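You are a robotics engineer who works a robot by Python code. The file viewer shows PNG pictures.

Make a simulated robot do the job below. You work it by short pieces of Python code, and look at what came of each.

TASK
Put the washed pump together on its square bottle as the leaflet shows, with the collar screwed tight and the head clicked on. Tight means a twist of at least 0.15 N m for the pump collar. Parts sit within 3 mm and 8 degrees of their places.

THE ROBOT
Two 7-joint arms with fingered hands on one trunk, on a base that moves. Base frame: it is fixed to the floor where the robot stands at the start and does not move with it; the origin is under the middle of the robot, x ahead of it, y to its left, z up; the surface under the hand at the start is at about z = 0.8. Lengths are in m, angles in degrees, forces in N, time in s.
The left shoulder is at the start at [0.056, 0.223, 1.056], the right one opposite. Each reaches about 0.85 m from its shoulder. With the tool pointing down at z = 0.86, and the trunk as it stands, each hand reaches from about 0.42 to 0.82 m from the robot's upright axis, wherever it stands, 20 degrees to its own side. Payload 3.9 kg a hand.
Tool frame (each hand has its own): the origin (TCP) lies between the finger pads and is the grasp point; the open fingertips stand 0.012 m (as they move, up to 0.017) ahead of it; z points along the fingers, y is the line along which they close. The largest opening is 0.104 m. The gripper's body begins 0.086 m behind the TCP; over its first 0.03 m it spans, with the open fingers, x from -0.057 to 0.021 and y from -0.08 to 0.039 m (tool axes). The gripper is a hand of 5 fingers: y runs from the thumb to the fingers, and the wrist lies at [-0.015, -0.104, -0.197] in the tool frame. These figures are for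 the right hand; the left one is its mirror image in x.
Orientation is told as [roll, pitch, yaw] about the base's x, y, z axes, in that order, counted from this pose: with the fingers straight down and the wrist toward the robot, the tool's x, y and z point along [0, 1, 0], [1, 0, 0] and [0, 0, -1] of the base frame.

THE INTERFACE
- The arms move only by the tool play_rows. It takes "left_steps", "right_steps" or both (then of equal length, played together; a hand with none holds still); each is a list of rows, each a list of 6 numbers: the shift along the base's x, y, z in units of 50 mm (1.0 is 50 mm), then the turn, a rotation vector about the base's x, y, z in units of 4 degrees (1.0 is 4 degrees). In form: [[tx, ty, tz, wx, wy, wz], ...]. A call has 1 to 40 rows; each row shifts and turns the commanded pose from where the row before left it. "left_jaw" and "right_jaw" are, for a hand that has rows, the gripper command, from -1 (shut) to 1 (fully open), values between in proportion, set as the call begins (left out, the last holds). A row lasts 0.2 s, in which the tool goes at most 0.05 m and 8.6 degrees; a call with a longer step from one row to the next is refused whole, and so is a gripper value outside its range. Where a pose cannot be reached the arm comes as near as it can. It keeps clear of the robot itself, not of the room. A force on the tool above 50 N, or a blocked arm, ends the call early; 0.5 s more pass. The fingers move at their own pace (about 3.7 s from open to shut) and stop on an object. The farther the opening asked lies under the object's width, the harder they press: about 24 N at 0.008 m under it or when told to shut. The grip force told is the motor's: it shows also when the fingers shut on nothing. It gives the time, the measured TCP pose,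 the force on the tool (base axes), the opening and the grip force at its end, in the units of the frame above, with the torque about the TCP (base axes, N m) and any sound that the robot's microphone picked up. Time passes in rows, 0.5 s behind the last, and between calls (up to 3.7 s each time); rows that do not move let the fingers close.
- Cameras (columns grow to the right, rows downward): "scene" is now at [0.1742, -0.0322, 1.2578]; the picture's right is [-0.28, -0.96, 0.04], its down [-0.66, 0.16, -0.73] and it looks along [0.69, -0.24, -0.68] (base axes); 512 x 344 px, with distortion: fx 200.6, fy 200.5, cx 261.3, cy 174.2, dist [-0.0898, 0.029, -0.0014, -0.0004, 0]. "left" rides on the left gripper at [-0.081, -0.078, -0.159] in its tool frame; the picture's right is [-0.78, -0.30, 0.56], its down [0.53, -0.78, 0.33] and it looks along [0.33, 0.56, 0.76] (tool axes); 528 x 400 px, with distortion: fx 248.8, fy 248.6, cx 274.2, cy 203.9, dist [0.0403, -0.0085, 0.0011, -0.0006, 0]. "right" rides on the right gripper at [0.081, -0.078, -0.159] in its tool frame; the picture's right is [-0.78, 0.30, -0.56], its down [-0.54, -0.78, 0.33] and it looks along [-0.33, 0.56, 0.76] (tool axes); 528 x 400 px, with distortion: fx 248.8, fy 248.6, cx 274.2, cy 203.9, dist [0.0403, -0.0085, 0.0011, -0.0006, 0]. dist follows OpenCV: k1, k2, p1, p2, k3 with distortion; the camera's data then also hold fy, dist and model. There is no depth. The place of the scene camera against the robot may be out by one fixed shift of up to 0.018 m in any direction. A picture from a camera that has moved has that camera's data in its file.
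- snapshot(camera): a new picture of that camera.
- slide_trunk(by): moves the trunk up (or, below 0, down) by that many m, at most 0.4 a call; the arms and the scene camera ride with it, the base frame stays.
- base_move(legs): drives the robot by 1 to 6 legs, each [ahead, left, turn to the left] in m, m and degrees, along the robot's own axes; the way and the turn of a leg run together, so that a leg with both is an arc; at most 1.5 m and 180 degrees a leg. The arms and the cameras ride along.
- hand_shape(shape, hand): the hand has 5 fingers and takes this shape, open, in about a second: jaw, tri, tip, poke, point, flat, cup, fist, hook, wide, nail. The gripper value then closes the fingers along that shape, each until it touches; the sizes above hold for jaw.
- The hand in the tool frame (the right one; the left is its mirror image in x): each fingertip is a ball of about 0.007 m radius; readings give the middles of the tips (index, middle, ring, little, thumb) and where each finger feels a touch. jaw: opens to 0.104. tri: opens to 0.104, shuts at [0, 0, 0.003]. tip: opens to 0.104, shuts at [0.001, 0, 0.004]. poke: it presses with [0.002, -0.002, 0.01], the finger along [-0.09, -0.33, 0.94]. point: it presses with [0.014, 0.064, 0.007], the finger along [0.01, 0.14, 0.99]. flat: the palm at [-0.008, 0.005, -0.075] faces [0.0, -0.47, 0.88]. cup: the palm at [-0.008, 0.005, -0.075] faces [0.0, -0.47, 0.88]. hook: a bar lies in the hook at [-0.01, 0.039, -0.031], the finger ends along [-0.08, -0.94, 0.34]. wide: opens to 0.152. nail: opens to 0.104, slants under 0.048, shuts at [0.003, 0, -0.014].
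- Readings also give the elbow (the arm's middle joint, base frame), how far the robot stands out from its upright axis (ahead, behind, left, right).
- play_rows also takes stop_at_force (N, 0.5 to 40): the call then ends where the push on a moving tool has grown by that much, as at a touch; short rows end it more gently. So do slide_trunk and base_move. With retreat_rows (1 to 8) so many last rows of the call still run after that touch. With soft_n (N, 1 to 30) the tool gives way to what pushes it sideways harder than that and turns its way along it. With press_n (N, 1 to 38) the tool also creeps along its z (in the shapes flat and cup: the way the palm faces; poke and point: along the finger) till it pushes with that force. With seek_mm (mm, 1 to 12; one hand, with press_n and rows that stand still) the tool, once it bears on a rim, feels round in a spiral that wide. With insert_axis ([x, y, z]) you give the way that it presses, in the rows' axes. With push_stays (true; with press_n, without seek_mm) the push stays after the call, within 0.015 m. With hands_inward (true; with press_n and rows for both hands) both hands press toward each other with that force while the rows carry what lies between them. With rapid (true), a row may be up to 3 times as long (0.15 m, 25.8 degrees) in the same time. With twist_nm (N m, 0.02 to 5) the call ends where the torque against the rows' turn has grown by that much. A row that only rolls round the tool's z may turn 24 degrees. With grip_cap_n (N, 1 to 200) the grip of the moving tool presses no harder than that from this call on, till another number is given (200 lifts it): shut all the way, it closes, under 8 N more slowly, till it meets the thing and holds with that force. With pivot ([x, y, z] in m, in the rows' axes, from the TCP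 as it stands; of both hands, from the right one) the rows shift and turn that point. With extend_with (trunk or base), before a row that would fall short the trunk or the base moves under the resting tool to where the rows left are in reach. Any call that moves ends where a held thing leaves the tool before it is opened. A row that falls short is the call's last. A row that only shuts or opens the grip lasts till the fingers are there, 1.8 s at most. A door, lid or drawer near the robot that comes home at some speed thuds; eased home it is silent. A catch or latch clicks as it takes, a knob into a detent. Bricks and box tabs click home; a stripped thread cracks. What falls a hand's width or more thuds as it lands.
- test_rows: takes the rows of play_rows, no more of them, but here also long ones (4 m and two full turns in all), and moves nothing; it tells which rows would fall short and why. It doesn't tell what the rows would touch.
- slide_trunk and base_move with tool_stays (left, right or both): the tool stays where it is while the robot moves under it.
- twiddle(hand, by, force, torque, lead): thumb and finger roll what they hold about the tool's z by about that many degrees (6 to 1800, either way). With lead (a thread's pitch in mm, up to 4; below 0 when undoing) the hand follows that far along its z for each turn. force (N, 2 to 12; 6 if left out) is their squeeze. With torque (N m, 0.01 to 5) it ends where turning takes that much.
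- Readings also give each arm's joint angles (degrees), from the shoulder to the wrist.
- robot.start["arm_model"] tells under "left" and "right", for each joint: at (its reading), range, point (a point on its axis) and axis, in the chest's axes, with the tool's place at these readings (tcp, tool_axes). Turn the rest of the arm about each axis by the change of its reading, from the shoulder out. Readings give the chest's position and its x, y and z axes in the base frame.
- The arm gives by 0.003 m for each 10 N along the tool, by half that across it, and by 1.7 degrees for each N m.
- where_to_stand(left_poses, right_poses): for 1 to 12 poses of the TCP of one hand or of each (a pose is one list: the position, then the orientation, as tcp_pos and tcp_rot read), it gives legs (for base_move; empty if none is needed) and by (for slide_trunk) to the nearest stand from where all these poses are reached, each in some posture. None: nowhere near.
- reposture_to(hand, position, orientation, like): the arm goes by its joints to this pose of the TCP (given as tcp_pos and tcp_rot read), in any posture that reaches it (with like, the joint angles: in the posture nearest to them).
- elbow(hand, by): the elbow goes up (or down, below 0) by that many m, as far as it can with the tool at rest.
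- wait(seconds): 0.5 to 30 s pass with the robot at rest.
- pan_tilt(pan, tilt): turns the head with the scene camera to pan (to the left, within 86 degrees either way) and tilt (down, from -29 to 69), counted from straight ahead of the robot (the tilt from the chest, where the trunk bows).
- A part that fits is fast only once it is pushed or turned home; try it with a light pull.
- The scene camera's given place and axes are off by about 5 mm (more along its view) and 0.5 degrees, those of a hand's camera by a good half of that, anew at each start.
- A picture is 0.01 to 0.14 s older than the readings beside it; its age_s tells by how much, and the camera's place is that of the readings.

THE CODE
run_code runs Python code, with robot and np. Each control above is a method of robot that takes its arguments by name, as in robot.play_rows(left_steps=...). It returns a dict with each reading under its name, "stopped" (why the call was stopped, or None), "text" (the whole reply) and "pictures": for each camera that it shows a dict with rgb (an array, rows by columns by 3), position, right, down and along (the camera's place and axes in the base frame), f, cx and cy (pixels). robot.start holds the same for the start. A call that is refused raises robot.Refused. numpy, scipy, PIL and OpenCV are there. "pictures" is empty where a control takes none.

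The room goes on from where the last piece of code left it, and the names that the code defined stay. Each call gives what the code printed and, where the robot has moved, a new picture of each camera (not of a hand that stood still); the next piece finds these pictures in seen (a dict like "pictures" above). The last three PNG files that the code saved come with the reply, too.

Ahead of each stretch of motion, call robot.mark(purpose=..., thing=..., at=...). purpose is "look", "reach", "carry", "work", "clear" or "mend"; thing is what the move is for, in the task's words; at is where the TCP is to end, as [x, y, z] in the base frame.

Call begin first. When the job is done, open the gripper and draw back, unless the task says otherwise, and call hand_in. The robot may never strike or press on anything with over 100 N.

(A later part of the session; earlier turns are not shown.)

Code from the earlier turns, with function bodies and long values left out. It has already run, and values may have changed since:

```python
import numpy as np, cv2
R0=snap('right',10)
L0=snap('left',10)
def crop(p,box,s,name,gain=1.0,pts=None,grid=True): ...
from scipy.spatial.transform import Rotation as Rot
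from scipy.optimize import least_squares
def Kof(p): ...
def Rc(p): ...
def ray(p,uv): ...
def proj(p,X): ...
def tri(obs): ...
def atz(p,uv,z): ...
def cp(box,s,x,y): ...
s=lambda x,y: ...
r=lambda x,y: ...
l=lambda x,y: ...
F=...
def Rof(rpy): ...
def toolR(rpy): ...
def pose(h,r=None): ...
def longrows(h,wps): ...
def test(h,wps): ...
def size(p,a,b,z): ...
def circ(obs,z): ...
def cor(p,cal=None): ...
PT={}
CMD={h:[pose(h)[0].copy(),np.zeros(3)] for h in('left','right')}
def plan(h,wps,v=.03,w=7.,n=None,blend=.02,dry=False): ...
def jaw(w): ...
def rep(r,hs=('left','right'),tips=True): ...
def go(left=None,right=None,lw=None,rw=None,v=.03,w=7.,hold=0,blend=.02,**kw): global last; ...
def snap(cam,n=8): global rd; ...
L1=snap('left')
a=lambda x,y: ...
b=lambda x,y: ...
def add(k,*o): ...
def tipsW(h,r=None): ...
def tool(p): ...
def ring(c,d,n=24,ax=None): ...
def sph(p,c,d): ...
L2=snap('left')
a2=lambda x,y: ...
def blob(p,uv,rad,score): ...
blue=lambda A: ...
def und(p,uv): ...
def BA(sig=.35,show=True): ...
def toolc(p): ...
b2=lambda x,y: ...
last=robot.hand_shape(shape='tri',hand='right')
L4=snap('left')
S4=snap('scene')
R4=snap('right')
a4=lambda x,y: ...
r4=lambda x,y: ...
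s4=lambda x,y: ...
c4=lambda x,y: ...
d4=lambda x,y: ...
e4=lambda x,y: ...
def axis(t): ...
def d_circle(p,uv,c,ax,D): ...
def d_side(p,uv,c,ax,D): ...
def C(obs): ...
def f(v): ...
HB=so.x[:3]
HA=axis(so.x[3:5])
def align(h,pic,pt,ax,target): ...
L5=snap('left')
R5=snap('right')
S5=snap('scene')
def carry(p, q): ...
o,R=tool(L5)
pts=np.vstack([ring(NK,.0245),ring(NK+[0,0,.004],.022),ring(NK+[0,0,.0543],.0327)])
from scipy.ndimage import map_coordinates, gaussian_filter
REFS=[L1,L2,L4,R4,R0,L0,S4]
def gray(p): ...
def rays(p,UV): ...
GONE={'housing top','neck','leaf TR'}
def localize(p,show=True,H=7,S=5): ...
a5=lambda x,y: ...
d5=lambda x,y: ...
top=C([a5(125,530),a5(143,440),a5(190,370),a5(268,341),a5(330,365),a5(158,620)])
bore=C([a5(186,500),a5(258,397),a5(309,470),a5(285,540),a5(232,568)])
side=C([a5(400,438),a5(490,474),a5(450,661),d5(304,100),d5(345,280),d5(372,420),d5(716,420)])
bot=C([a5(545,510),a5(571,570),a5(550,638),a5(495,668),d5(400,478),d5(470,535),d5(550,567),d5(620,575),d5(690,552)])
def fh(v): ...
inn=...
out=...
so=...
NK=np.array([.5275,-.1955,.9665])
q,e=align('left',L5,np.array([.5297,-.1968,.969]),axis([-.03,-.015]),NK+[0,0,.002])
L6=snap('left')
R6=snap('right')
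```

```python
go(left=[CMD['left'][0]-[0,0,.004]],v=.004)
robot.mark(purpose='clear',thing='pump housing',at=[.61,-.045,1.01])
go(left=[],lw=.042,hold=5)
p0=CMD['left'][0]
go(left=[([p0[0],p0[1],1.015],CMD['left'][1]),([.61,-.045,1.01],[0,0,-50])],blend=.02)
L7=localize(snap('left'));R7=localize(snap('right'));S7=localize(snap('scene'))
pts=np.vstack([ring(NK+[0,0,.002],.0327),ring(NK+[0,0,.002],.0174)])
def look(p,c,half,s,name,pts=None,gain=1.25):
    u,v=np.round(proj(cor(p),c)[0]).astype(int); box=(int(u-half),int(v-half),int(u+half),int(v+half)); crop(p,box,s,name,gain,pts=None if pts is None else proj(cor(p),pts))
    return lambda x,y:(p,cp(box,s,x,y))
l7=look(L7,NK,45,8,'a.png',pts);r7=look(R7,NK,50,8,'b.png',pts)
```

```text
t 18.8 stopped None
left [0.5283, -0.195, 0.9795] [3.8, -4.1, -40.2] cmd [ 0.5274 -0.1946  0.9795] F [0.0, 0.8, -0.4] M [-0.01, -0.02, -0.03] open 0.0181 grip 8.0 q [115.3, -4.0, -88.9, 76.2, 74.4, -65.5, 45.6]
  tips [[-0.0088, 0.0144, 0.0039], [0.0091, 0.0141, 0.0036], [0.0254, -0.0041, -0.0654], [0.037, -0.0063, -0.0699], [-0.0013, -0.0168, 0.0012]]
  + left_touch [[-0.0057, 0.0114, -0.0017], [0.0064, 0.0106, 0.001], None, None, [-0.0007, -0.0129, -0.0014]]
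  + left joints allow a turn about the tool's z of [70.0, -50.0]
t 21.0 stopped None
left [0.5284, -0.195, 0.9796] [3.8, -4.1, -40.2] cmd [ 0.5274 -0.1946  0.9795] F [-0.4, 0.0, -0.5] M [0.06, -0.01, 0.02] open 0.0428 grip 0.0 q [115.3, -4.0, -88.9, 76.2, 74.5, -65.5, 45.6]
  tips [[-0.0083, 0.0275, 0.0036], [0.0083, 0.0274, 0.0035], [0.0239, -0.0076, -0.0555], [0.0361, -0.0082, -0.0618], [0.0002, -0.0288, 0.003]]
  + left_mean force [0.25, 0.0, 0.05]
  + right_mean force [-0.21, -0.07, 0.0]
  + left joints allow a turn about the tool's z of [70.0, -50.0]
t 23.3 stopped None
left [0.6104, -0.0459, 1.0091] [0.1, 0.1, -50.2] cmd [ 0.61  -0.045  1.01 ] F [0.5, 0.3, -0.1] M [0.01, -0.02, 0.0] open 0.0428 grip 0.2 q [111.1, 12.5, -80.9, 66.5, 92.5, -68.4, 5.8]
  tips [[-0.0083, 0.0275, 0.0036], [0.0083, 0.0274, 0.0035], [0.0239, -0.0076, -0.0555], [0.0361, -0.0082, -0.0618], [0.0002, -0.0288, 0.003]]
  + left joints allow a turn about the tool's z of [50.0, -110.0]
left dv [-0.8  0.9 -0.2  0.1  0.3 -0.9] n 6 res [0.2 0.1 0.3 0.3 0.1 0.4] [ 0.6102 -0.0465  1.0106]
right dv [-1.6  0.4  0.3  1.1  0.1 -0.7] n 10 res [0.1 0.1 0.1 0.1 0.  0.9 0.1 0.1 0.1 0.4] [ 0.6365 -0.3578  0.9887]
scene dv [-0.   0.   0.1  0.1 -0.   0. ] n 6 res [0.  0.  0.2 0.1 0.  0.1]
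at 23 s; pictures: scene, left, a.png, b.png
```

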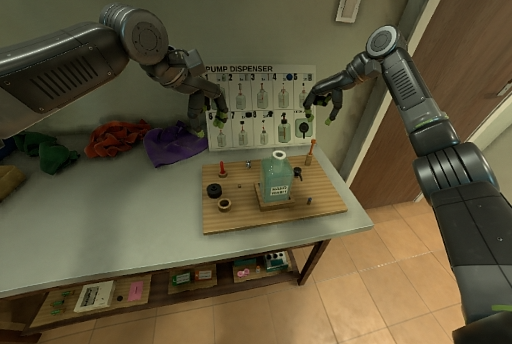

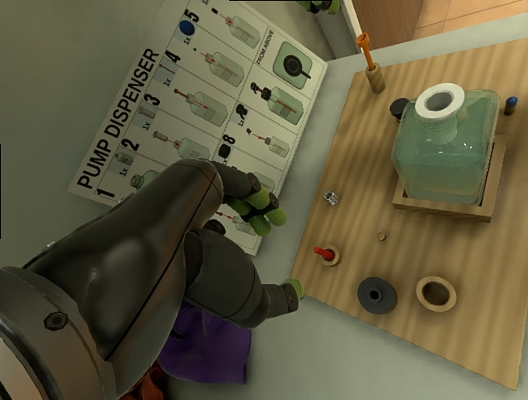

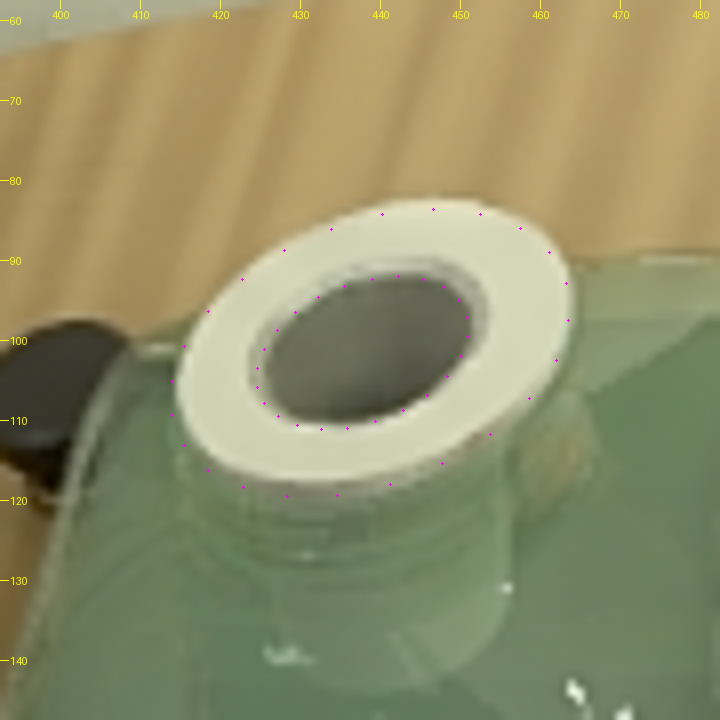

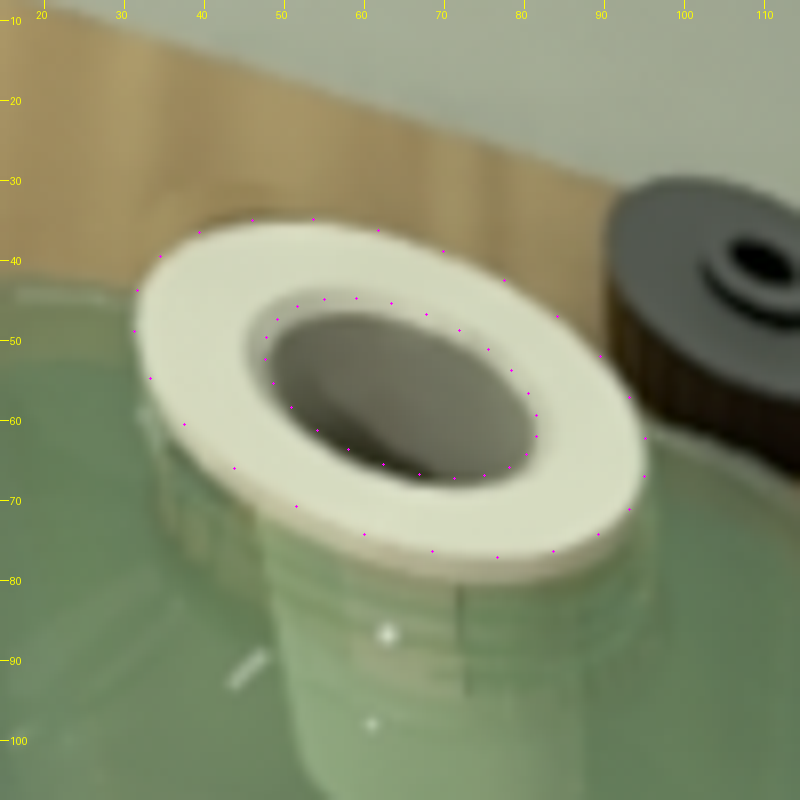

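```python
def ellfit(p,c,D,sign,ax=None,span=3,n=48,sel=None):
    # edge points near the projected ring; sign=-1: brighter inside
    cp_=cor(p);Q=proj(cp_,ring(c,D,n,ax));m=Q.mean(0);out=[]
    for i in range(n):
        t=Q[(i+1)%n]-Q[i-1];nn=np.array([t[1],-t[0]]);nn/=np.linalg.norm(nn)
        if nn@(Q[i]-m)<0: nn=-nn
        if sel is not None and not sel(nn): continue
        ss=np.arange(-span,span+.01,.1);g=map_coordinates(gray(p),[Q[i,1]+ss*nn[1],Q[i,0]+ss*nn[0]],order=3);d=sign*np.gradient(g)
        out.append((cp_,Q[i]+ss[d.argmax()]*nn))
    return out
for p in(L7,R7):
    E=ellfit(p,NK+[0,0,.002],.0327,-1); so=least_squares(lambda v:[d_circle(q,u,[v[0],v[1],.9685],None,v[2]) for q,u in E],[*NK[:2],.0327],x_scale=.001,diff_step=1e-4,loss='cauchy',f_scale=.3)
    print(so.x,np.median(abs(so.fun))); add('bore',(p,proj(cor(p),[so.x[0],so.x[1],.9685])[0]))
for p in(L5,R7,L7): 
    for k,uv in p['obs']: add(k,(p,uv))
print([k for k,_ in L7['obs']])
crop(L7,(340,20,410,105),12,'a.png',1.3,pts=proj(cor(L7),[PT[k] for k in PT]));crop(L7,(290,85,528,320),5,'b.png',1.3,pts=proj(cor(L7),[PT[k] for k in PT]));s7=look(S7,PT['tube top']-[0,0,.04],20,20,'c.png')
```

```text
[ 0.5273 -0.1968  0.0323] 0.14343523178173695
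[ 0.5275 -0.1957  0.0324] 0.09196558158453264
['piston top', 'collar top', 'frame BL', 'board BR', 'leaf BL', 'in BL']
at 23 s; pictures: a.png, b.png, c.png
```

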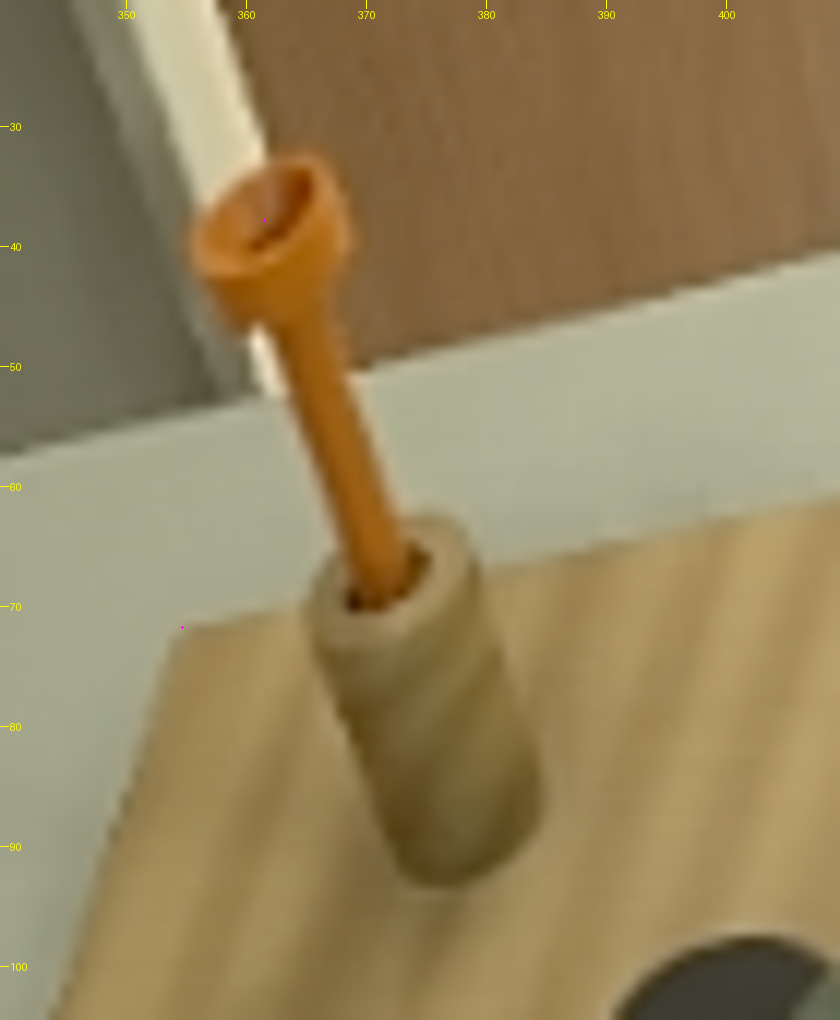

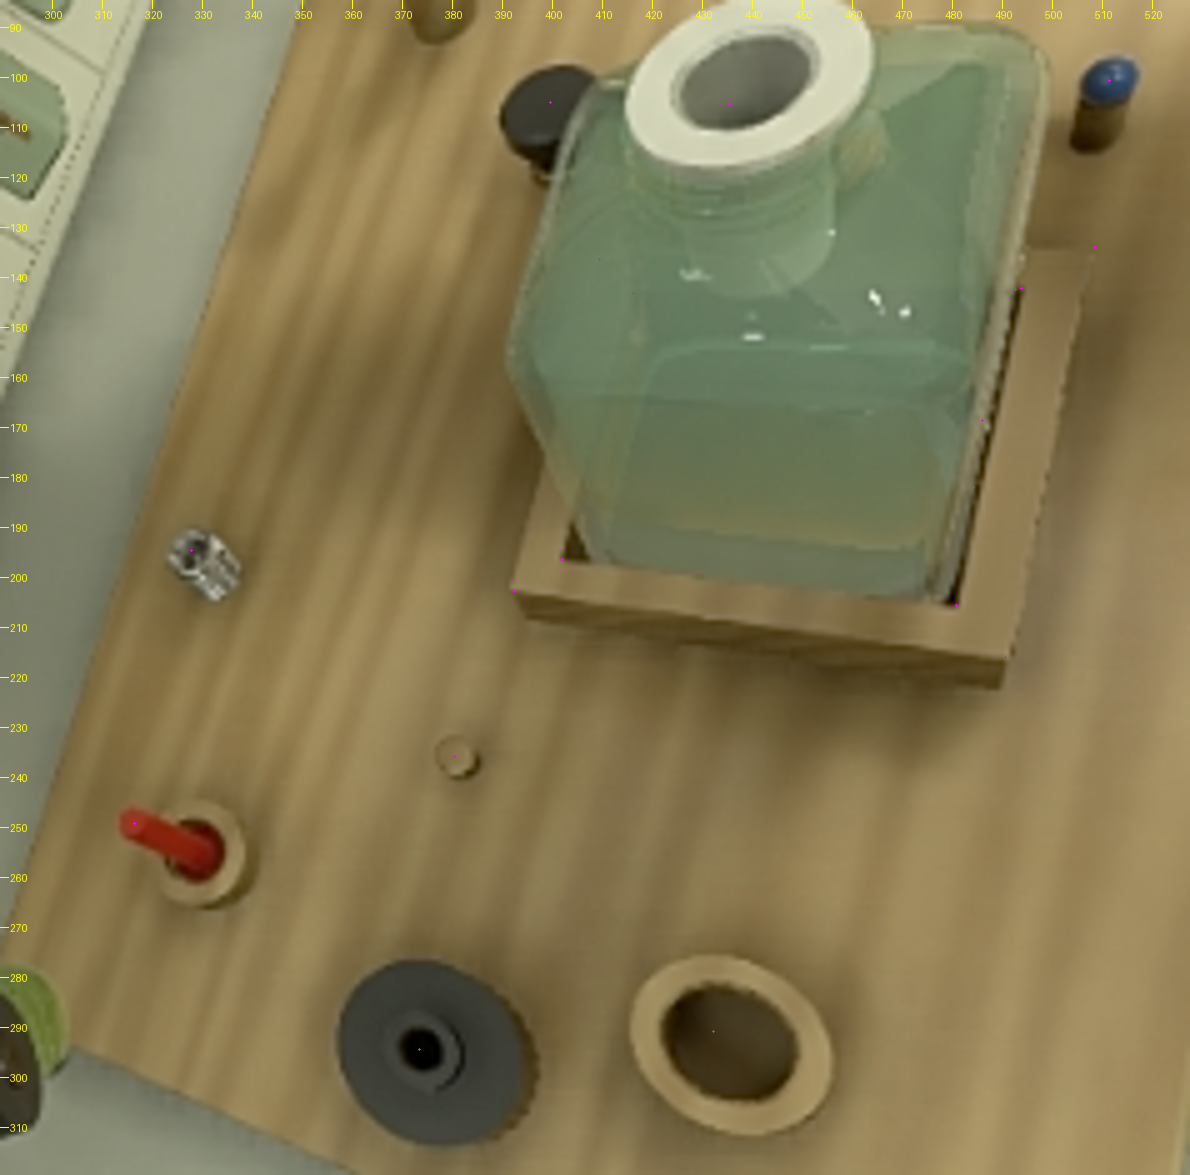

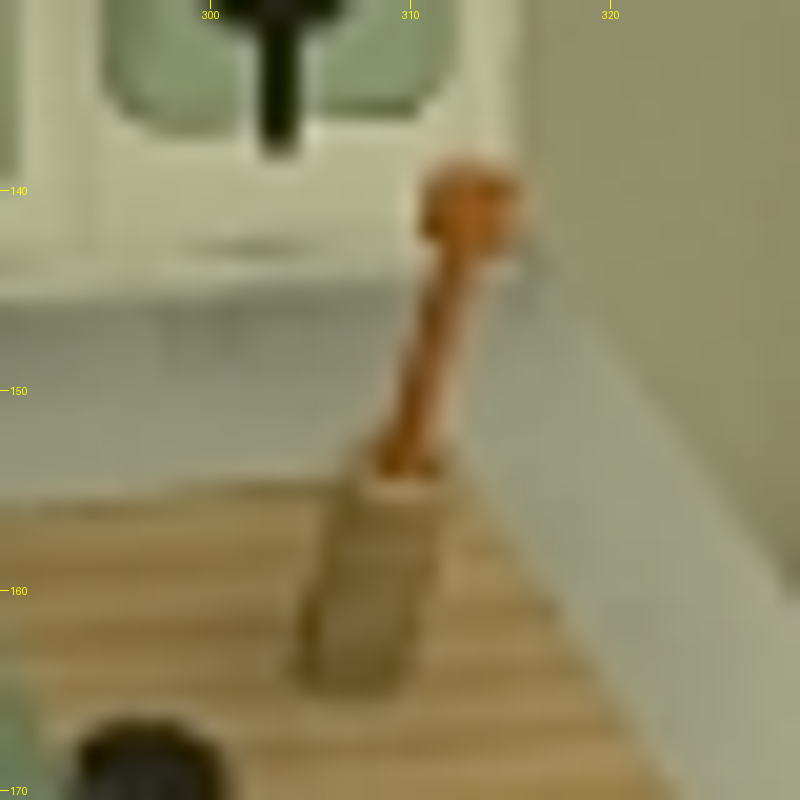

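```python
b7=lambda x,y:(L7,cp((290,85),5,x,y)); a7=lambda x,y:(L7,cp((340,20),12,x,y))
add('tube top',a7(262,216));add('ball',b7(1110,80));add('in FL',b7(957,607));add('frame FL',b7(1011,658));add('peg',b7(454,755));add('spring top',b7(189,551));add('in FR',b7(1024,286))
GONE|={'bore'};REFS+=[L5,L7,R7]
BA(show=['bore','tube top','ball','spring top','head top','piston top','collar top'])
o=(toolc(R7)[0]+toolc(R4)[0])/2;print(o)
robot.mark(purpose='reach',thing='dip tube',at=[.637,-.358,.916])
tg=PT['tube top']+[0,0,-.0007]+toolR([0,0,50])@[0,-.0008,0]
go(right=[CMD['right'][0]+tg-o],v=.022)
R8=localize(snap('right'));L8=localize(snap('left'))
o,R=toolc(R8);print('cup in tool',R.T@(PT['tube top']-o));T=o+np.array(last['right_fingertips'])[[0,1,4]]@R.T
for p,n in((R8,'a.png'),(L8,'b.png')): look(p,PT['tube top'],45,8,n,np.vstack([sph(p,t,.014) for t in T]+[ring(PT['tube top'],.015)]))
```

```text
scene [1.8 1.2 3.1] [-0.01  0.21 -0.35] sd [1.8 1.8 1.5]
left [ 1.1 -0.1  0.7] [ 0.11 -0.22 -0.19] sd [0.5 0.5 0.8]
right [-0.8  0.1 -2.2] [-0.36 -0.09  0.16] sd [0.6 0.7 1. ]
piston top [ 0.6512 -0.0683  0.8694] [0.7 0.5 1. ] [0.5 0.3 0.1 0.3 0.1 0.2 0.1 0.1]
collar top [ 0.5798 -0.0344  0.8414] [0.6 0.5 1.1] [0.1 0.4 0.2 0.1 0.4 0.1 0.1]
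spring top [ 0.6699 -0.1558  0.839 ] [0.9 0.6 1.3] [0.5 0.6 0.4 0.5 0.3 0.2]
ball [ 0.4768 -0.2845  0.8375] [0.6 0.5 1. ] [0.2 0.1 0.1 0.1 0.3 0.5 0.1 0.3]
tube top [ 0.6374 -0.3582  0.9158] [0.8 0.5 1. ] [0.2 0.3 0.4 0.  0.2 0.1 0.2]
head top [ 0.5911 -0.2951  0.8459] [0.8 0.5 1.3] [0.4 0.4 0.2 0.2 0.2 0.1]
bore [ 0.5277 -0.1965  0.969 ] [0.6 0.5 0.8] [0.1 0.1]
tips [0.4 0.8 0.9 0.3 0.5 1.  0.2 0.9 1.4 0.3 1.3]
[ 0.6371 -0.3579  0.9888]
t 25.5 stopped None
right [0.6347, -0.357, 0.9175] [-0.1, 0.1, 50.0] cmd [ 0.6368 -0.3579  0.9163] F [0.0, 0.7, 0.4] M [-0.02, 0.03, -0.03] open 0.0335 grip 0.2 q [82.9, 44.0, -40.8, 58.9, 84.1, -87.2, -42.4]
  tips [[0.0096, 0.0242, 0.004], [-0.0096, 0.0234, 0.0043], [-0.0245, -0.0067, -0.0547], [-0.0369, -0.0083, -0.0612], [-0.0004, -0.0252, 0.0032]]
  + right joints allow a turn about the tool's z of [170.0, -30.0]
right dv [-0.2 -0.5 -0.5 -0.4  0.  -0.9] n 5 res [0.9 0.1 0.9 0.5 0.1] [ 0.6345 -0.3584  0.9169]
left dv [-0.4  0.6 -0.6  0.2  0.8 -0.6] n 11 res [0.2 0.  0.1 0.  0.4 0.2 0.2 0.3 0.1 0.1 0.1] [ 0.6107 -0.047   1.01  ]
cup in tool [-0.0021  0.002   0.0011]
at 26 s; pictures: scene, right, a.png, b.png
```

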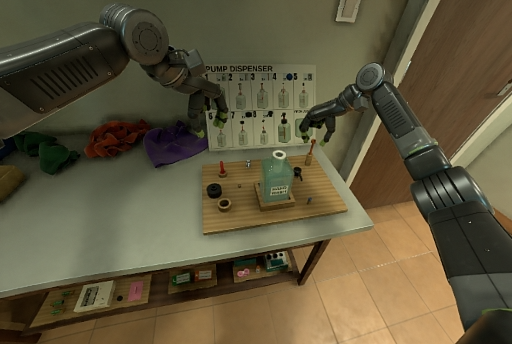

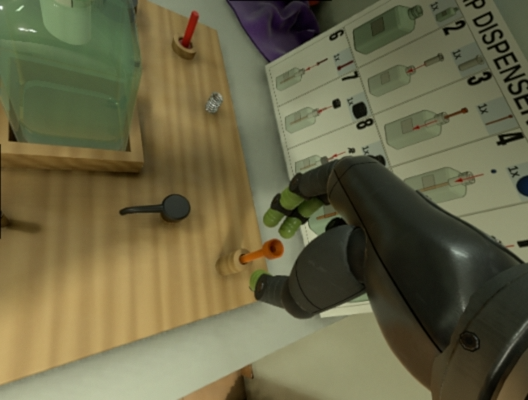

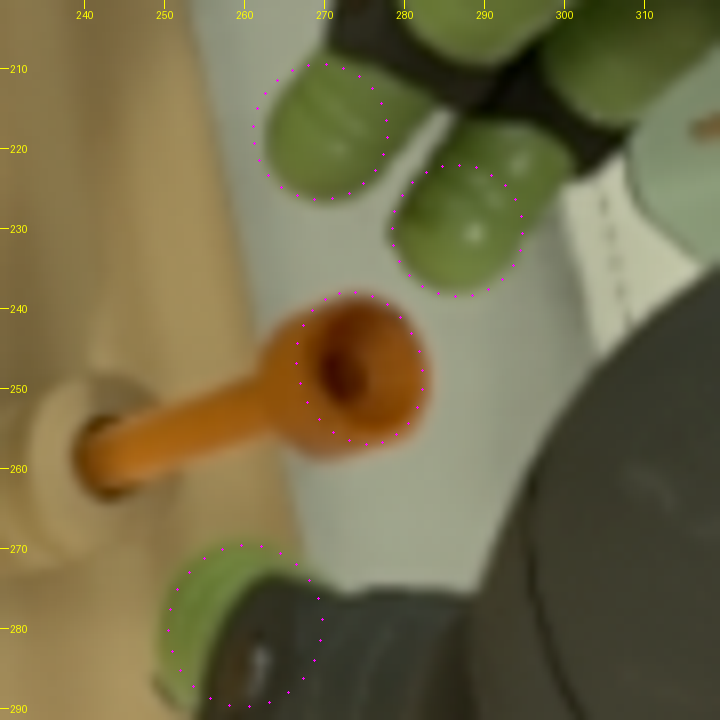

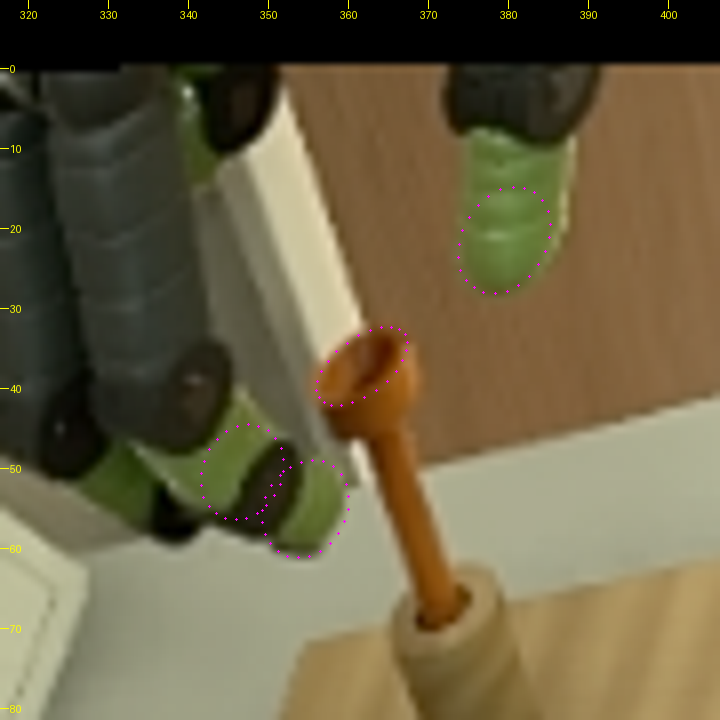

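```python
go(right=[CMD['right'][0]+R@[-.0021,.0015,.0016]],rw=0,hold=8,grip_cap_n=4)
R9=localize(snap('right'));L9=localize(snap('left'))
o,R=toolc(R9);print('cup in tool',R.T@(PT['tube top']-o))
for p,n in((R9,'a.png'),(L9,'b.png')): look(p,PT['tube top'],45,7,n,np.vstack([ring(PT['tube top'],.015)]))
```

```text
t 27.4 stopped None
right [0.6367, -0.3576, 0.915] [0.0, 0.2, 50.0] cmd [ 0.6393 -0.3581  0.9147] F [0.3, 0.2, -0.2] M [-0.01, 0.01, 0.01] open 0.0069 grip 3.3 q [83.1, 43.5, -40.9, 57.8, 84.0, -87.1, -42.8]
  tips [[0.0095, 0.0098, 0.0039], [-0.0088, 0.01, 0.0051], [-0.0243, -0.0073, -0.0605], [-0.0355, -0.0086, -0.0653], [0.0017, -0.0129, 0.0028]]
  + left_mean force [0.0, 0.04, -0.12]
  + right_mean force [0.05, 0.1, 0.26]
  + right_touch [[0.0043, 0.0066, 0.0034], [-0.0055, 0.0061, 0.0058], None, None, [-0.0001, -0.0067, 0.0038]]
  + right joints allow a turn about the tool's z of [170.0, -30.0]
right dv [-0.1 -1.  -3.2  0.9 -0.6 -1.4] n 6 res [0.2 0.1 1.  0.8 0.7 0.2] [ 0.6371 -0.3576  0.9134]
left dv [-0.4  0.7 -0.5  0.2  0.7 -0.5] n 10 res [0.2 0.  0.1 0.1 0.5 0.1 0.3 0.  0.2 0.2] [ 0.6107 -0.047   1.0101]
cup in tool [-0.0007 -0.0003 -0.0024]
at 27 s; pictures: scene, right, a.png, b.png
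```

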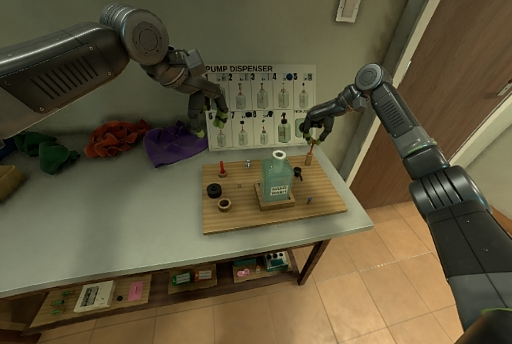

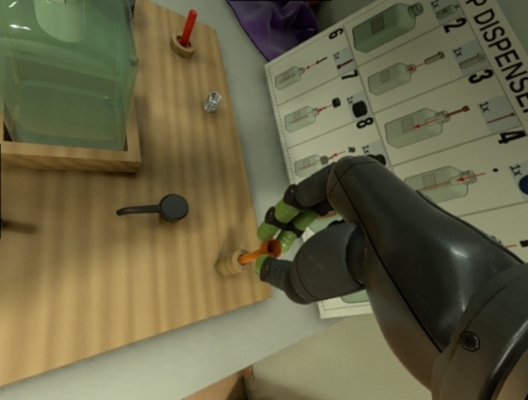

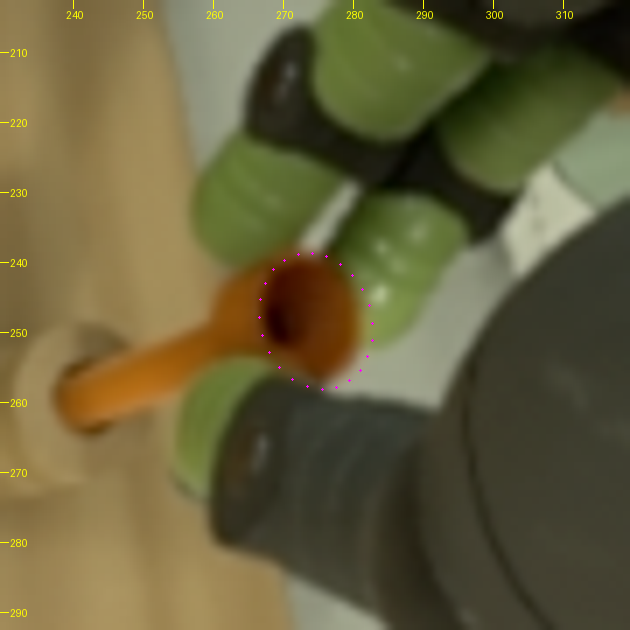

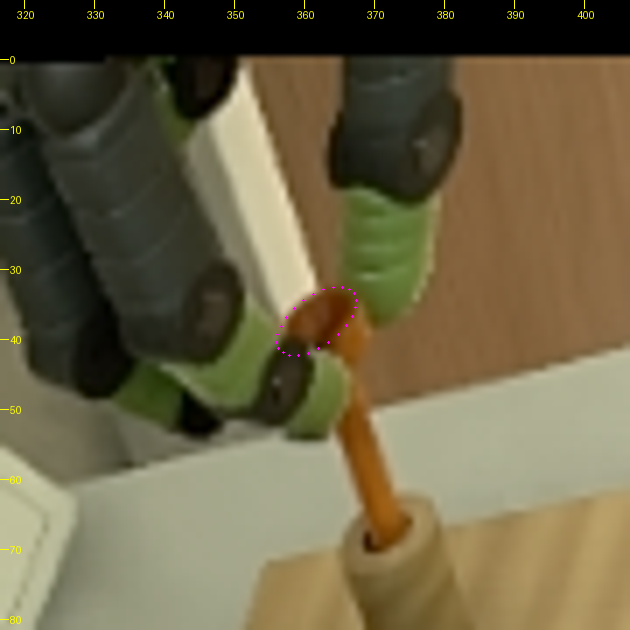

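```python
BORE=PT['bore'].copy(); GONE|={'tube top'}
CMD['right'][0]=np.array([.6372,-.3576,.9145])
robot.mark(purpose='carry',thing='dip tube',at=[.528,-.196,.982])
go(right=[[.6372,-.3576,1.0],[.585,-.28,1.084],[.5285,-.195,1.083]],blend=.03,v=.028)
R10=localize(snap('right'));L10=localize(snap('left'));S10=localize(snap('scene'))
pts=np.vstack([ring(BORE,.0323),[BORE+[0,0,z] for z in np.arange(0,.115,.01)]])
r10=look(R10,BORE+[0,0,.07],55,9,'a.png',pts);l10=look(L10,BORE+[0,0,.045],62,8,'b.png',pts);s10=look(S10,BORE+[0,0,.055],35,14,'c.png',pts)
```

```text
t 30.4 stopped None
right [0.529, -0.1956, 1.0852] [-0.1, 0.0, 49.9] cmd [ 0.5285 -0.195   1.083 ] F [-0.3, -0.1, 0.6] M [0.01, -0.02, -0.02] open 0.0065 grip 4.3 q [97.3, 39.7, -41.4, 89.4, 88.4, -100.4, -1.6]
  tips [[0.0095, 0.0098, 0.0039], [-0.01, 0.0095, 0.0046], [-0.0244, -0.0059, -0.0623], [-0.037, -0.0075, -0.0681], [0.0017, -0.0129, 0.0028]]
  + right_touch [[0.0057, 0.0071, 0.0046], [-0.0064, 0.0062, 0.004], None, None, [-0.0001, -0.007, 0.0027]]
  + right joints allow a turn about the tool's z of [160.0, -70.0]
right dv [ 0.1  0.7  0.2  1.7 -0.2 -0.9] n 13 res [0.8 0.2 0.4 0.2 0.1 0.3 0.1 2.1 0.7 0.3 0.6 0.  0.1] [ 0.5293 -0.1961  1.0856]
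left dv [-0.5  0.5 -0.6  0.6  0.4 -0.3] n 8 res [0.2 0.1 0.1 0.  0.1 0.1 0.1 0.1] [ 0.6105 -0.047   1.0102]
scene dv [ 0.   0.2  0.1  0.2 -0.1  0.1] n 4 res [0.1 0.1 0.2 0.2]
at 30 s; pictures: scene, right, a.png, b.png, c.png
```

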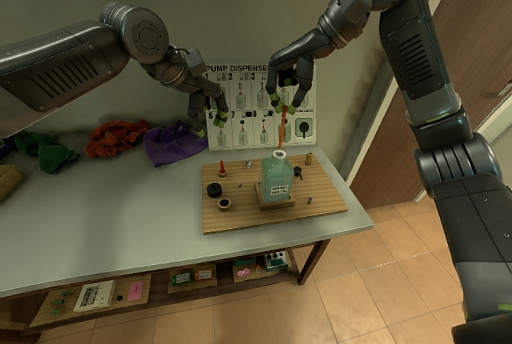

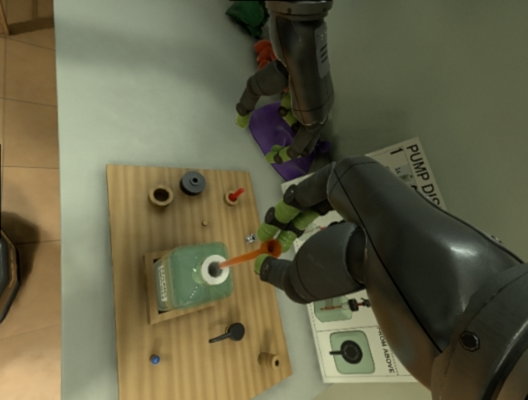

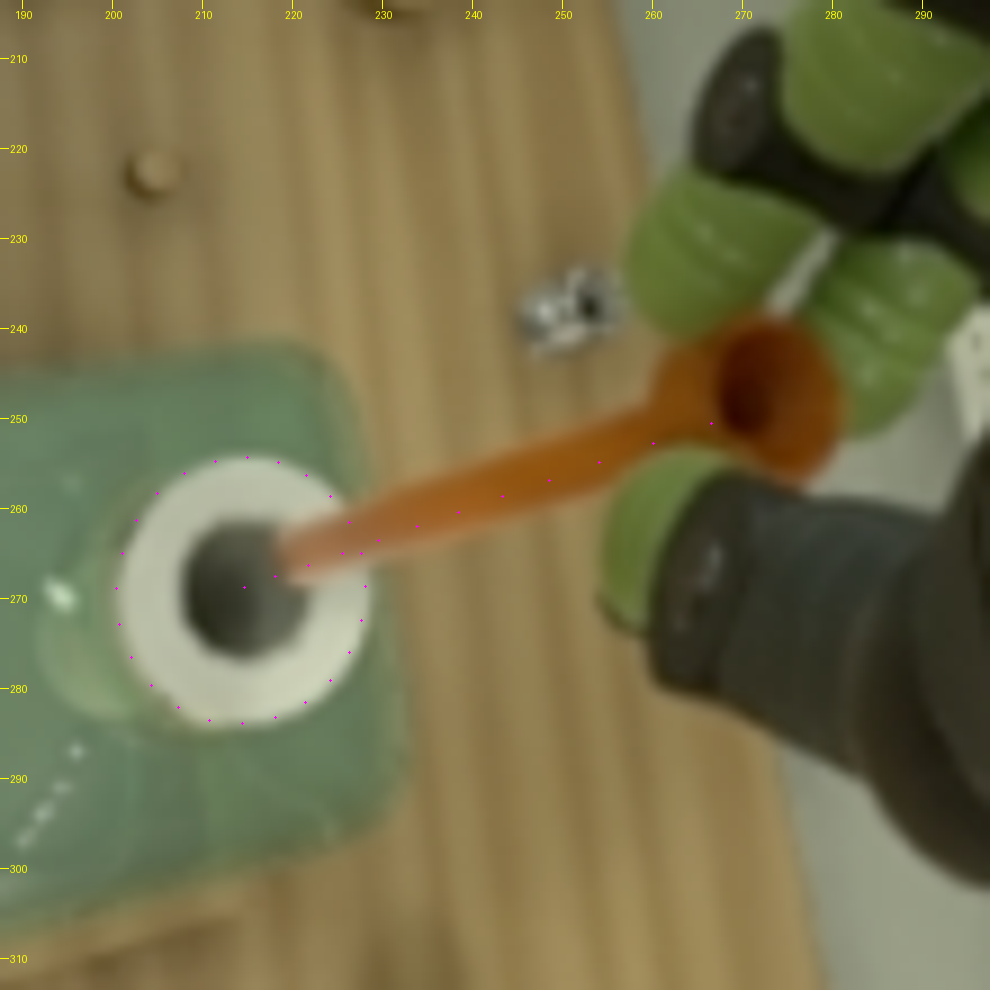

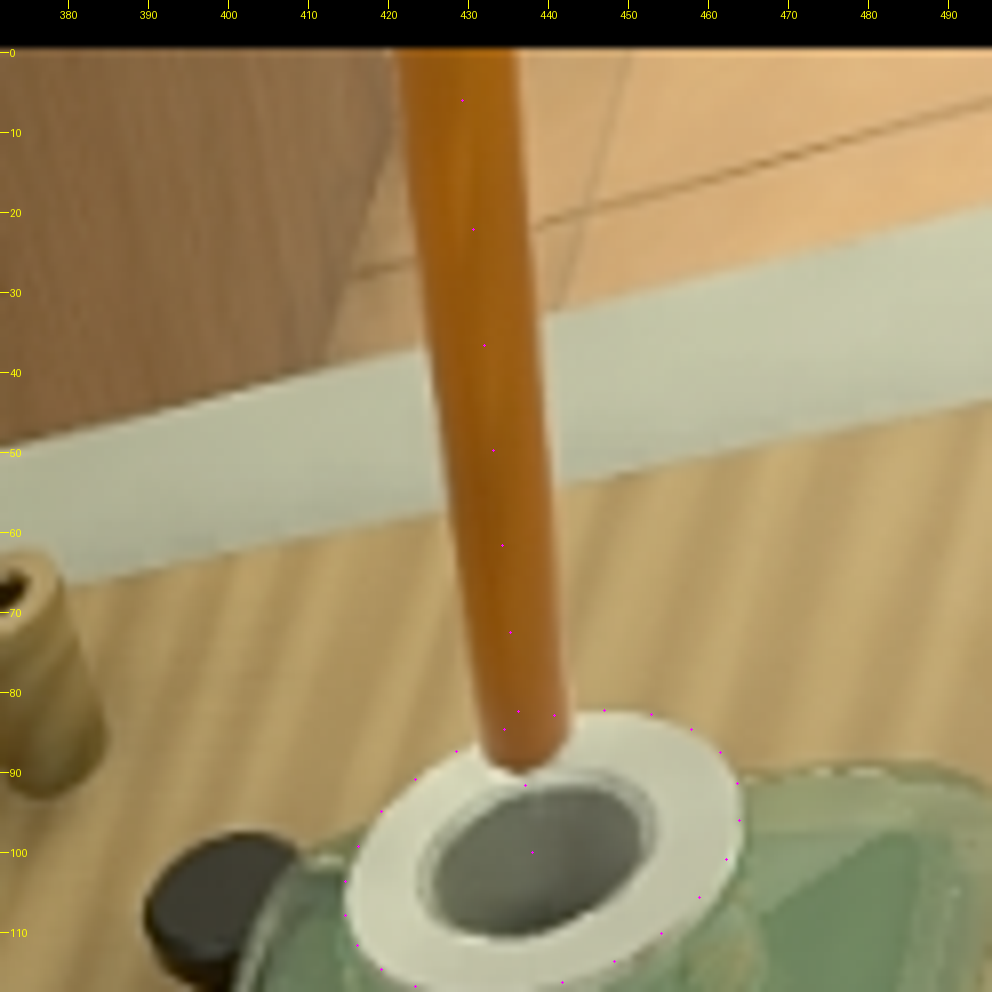

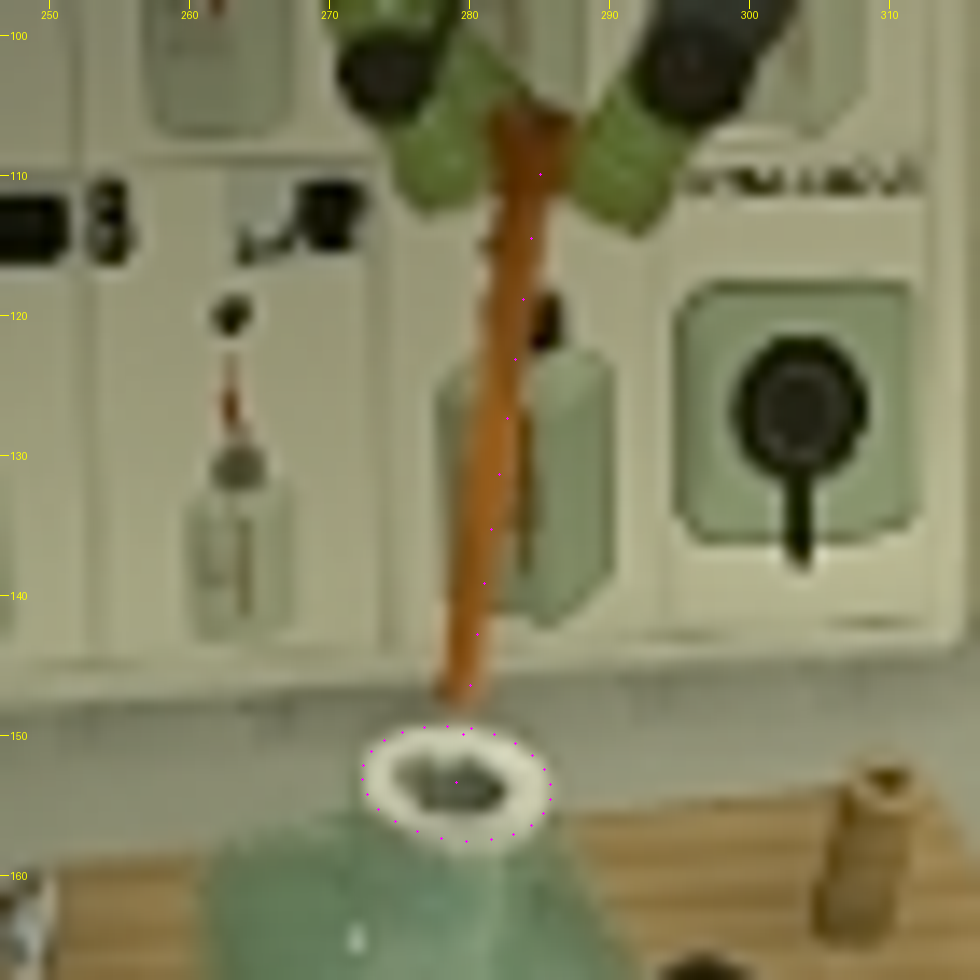

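```python
p0=CMD['right'][0]+[.0003,-.0017,0]
go(right=[p0-[0,0,.012],p0-[0,0,.0995]],v=.005,blend=.004,stop_at_force=2.5,hold=2)
R11=localize(snap('right'));L11=localize(snap('left'));S11=localize(snap('scene'))
pts=np.vstack([ring(BORE,.0323),[BORE+[0,0,z] for z in np.arange(-.09,.03,.01)]])
r11=look(R11,BORE,50,8,'a.png',pts);l11=look(L11,BORE,55,8,'b.png',pts);s11=look(S11,BORE,35,12,'c.png',pts)
```

```text
t 35.3 stopped None
right [0.5289, -0.1961, 0.9853] [-0.1, 0.2, 50.0] cmd [ 0.5288 -0.1967  0.9835] F [0.0, -0.2, -0.5] M [-0.01, 0.0, 0.01] open 0.0065 grip 4.2 q [82.7, 45.2, -41.5, 99.4, 84.5, -90.7, -2.8]
  tips [[0.0095, 0.0098, 0.0039], [-0.01, 0.0095, 0.0046], [-0.0244, -0.0059, -0.0623], [-0.037, -0.0075, -0.0681], [0.0017, -0.0129, 0.0028]]
  + left_mean force [-0.23, 0.29, -0.26]
  + right_mean force [-0.15, 0.25, -0.33]
  + right_touch [[0.0036, 0.0071, 0.0037], [-0.0056, 0.0058, 0.004], None, None, [0.0001, -0.0071, 0.0031]]
  + right joints allow a turn about the tool's z of [190.0, -120.0]
right dv [-0.3  0.7 -1.9  0.4 -0.9 -1.2] n 14 res [0.9 0.2 0.4 0.1 0.8 0.2 0.5 0.3 0.1 0.1 0.2 0.3 0.1 0.2] [ 0.5298 -0.1972  0.984 ]
left dv [-0.5  0.6 -0.7  0.6  0.3 -0.3] n 7 res [0.2 0.1 0.1 0.  0.  0.1 0.1] [ 0.6106 -0.047   1.01  ]
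scene dv [-0.   0.1  0.1  0.2 -0.   0.1] n 3 res [0.1 0.4 0.2]
at 35 s; pictures: scene, right, a.png, b.png, c.png
```

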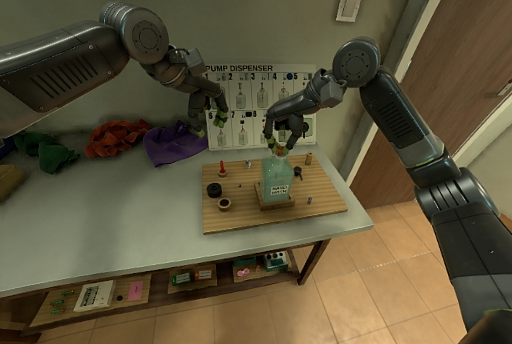

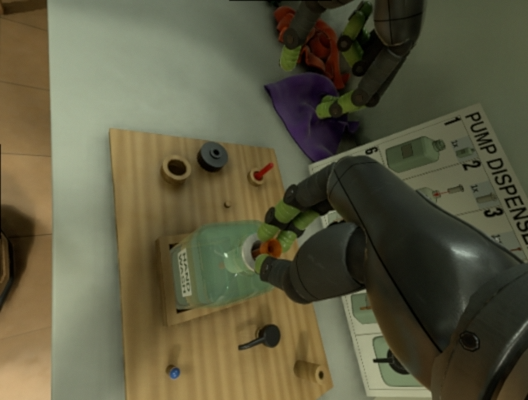

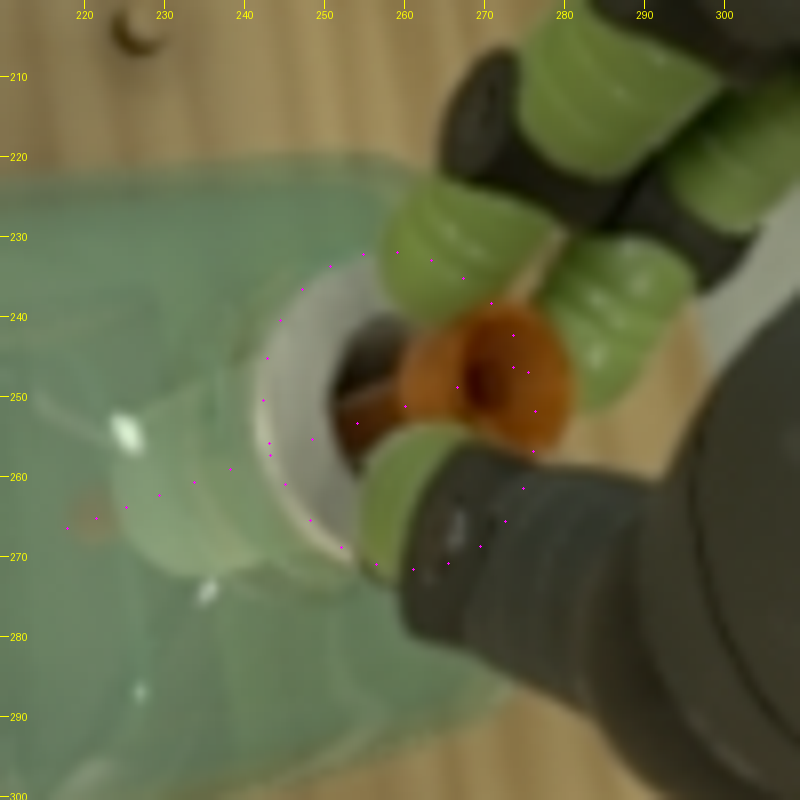

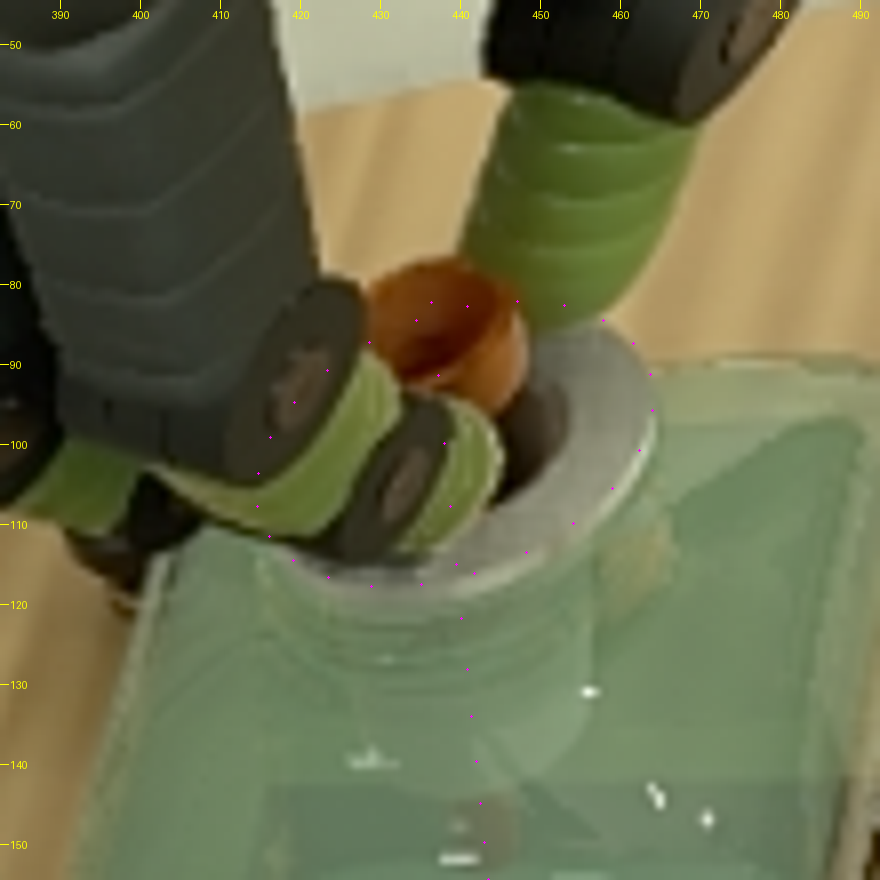

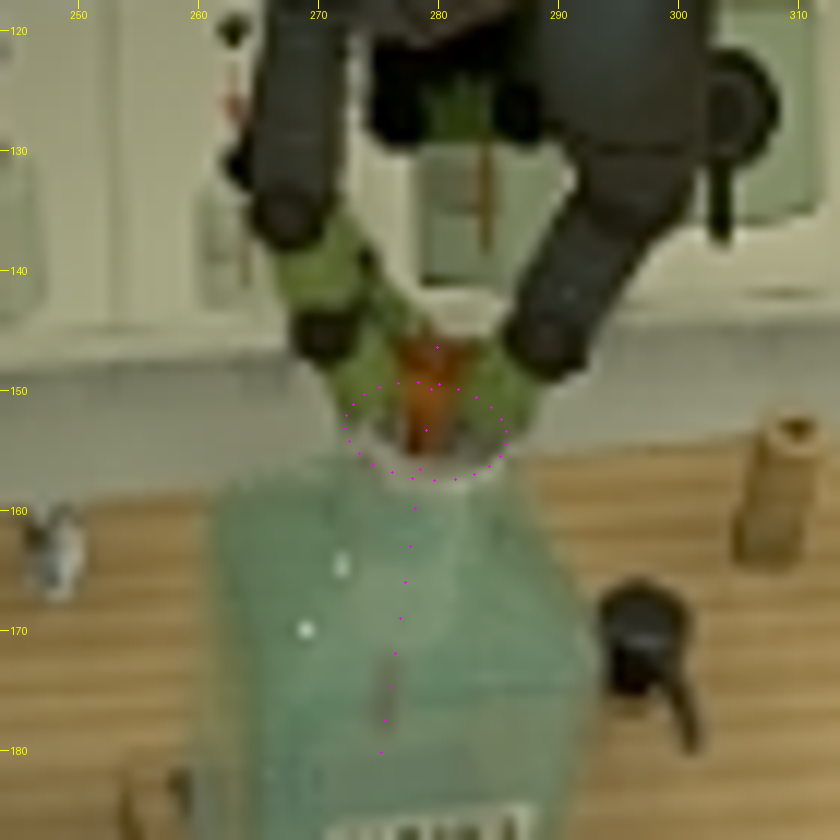

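```python
go(right=[CMD['right'][0]+[-.0002,0,-.003]],v=.004)
robot.mark(purpose='clear',thing='dip tube',at=[.528,-.196,1.0])
go(right=[],rw=.024,hold=4)
R12=localize(snap('right'));L12=localize(snap('left'));S12=localize(snap('scene'))
pts=np.vstack([[BORE+[0,0,z] for z in np.arange(-.15,.0,.01)]])
look(R12,BORE-[0,0,.02],55,7,'a.png',pts);look(L12,BORE-[0,0,.04],60,7,'b.png',pts);look(S12,BORE-[0,0,.06],35,12,'c.png',pts);
```

```text
t 36.2 stopped None
right [0.5294, -0.1973, 0.9812] [-0.1, 0.2, 50.0] cmd [ 0.5286 -0.1967  0.9805] F [0.1, 0.3, 0.3] M [0.01, -0.03, -0.04] open 0.0065 grip 3.9 q [82.1, 45.4, -41.5, 99.6, 84.3, -90.2, -2.9]
  tips [[0.0095, 0.0098, 0.0039], [-0.01, 0.0095, 0.0046], [-0.0244, -0.0059, -0.0623], [-0.037, -0.0075, -0.0681], [0.0017, -0.0129, 0.0028]]
  + right_touch [[0.0037, 0.0067, 0.0047], [-0.0079, 0.0059, 0.0046], None, None, [-0.0004, -0.0068, 0.0025]]
  + right joints allow a turn about the tool's z of [190.0, -120.0]
t 38.3 stopped None
right [0.5292, -0.1971, 0.9809] [-0.1, 0.2, 50.0] cmd [ 0.5286 -0.1967  0.9805] F [1.2, 0.2, 0.3] M [0.01, 0.01, -0.03] open 0.0229 grip 0.0 q [82.1, 45.4, -41.5, 99.7, 84.3, -90.2, -2.9]
  tips [[0.0087, 0.0193, 0.004], [-0.0095, 0.0191, 0.004], [-0.0251, -0.0076, -0.0566], [-0.0371, -0.0079, -0.0618], [0.0009, -0.02, 0.0032]]
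  + left_mean force [-0.04, -0.06, 0.14]
  + right_mean force [-0.02, -0.02, 0.14]
  + right joints allow a turn about the tool's z of [190.0, -120.0]
right dv [-0.2  1.  -0.9 -0.6 -1.3  0.2] n 13 res [1.3 0.2 0.3 0.3 0.3 0.3 0.3 0.4 0.4 0.1 0.2 0.1 0.1] [ 0.5299 -0.1968  0.9802]
left dv [-0.6  0.5 -0.7  0.6  0.4 -0.3] n 7 res [0.2 0.1 0.1 0.  0.  0.1 0.1] [ 0.6106 -0.047   1.01  ]
scene dv [-0.   0.1  0.1  0.2 -0.   0.1] n 3 res [0.1 0.4 0.2]
at 38 s; pictures: scene, right, a.png, b.png, c.png
```

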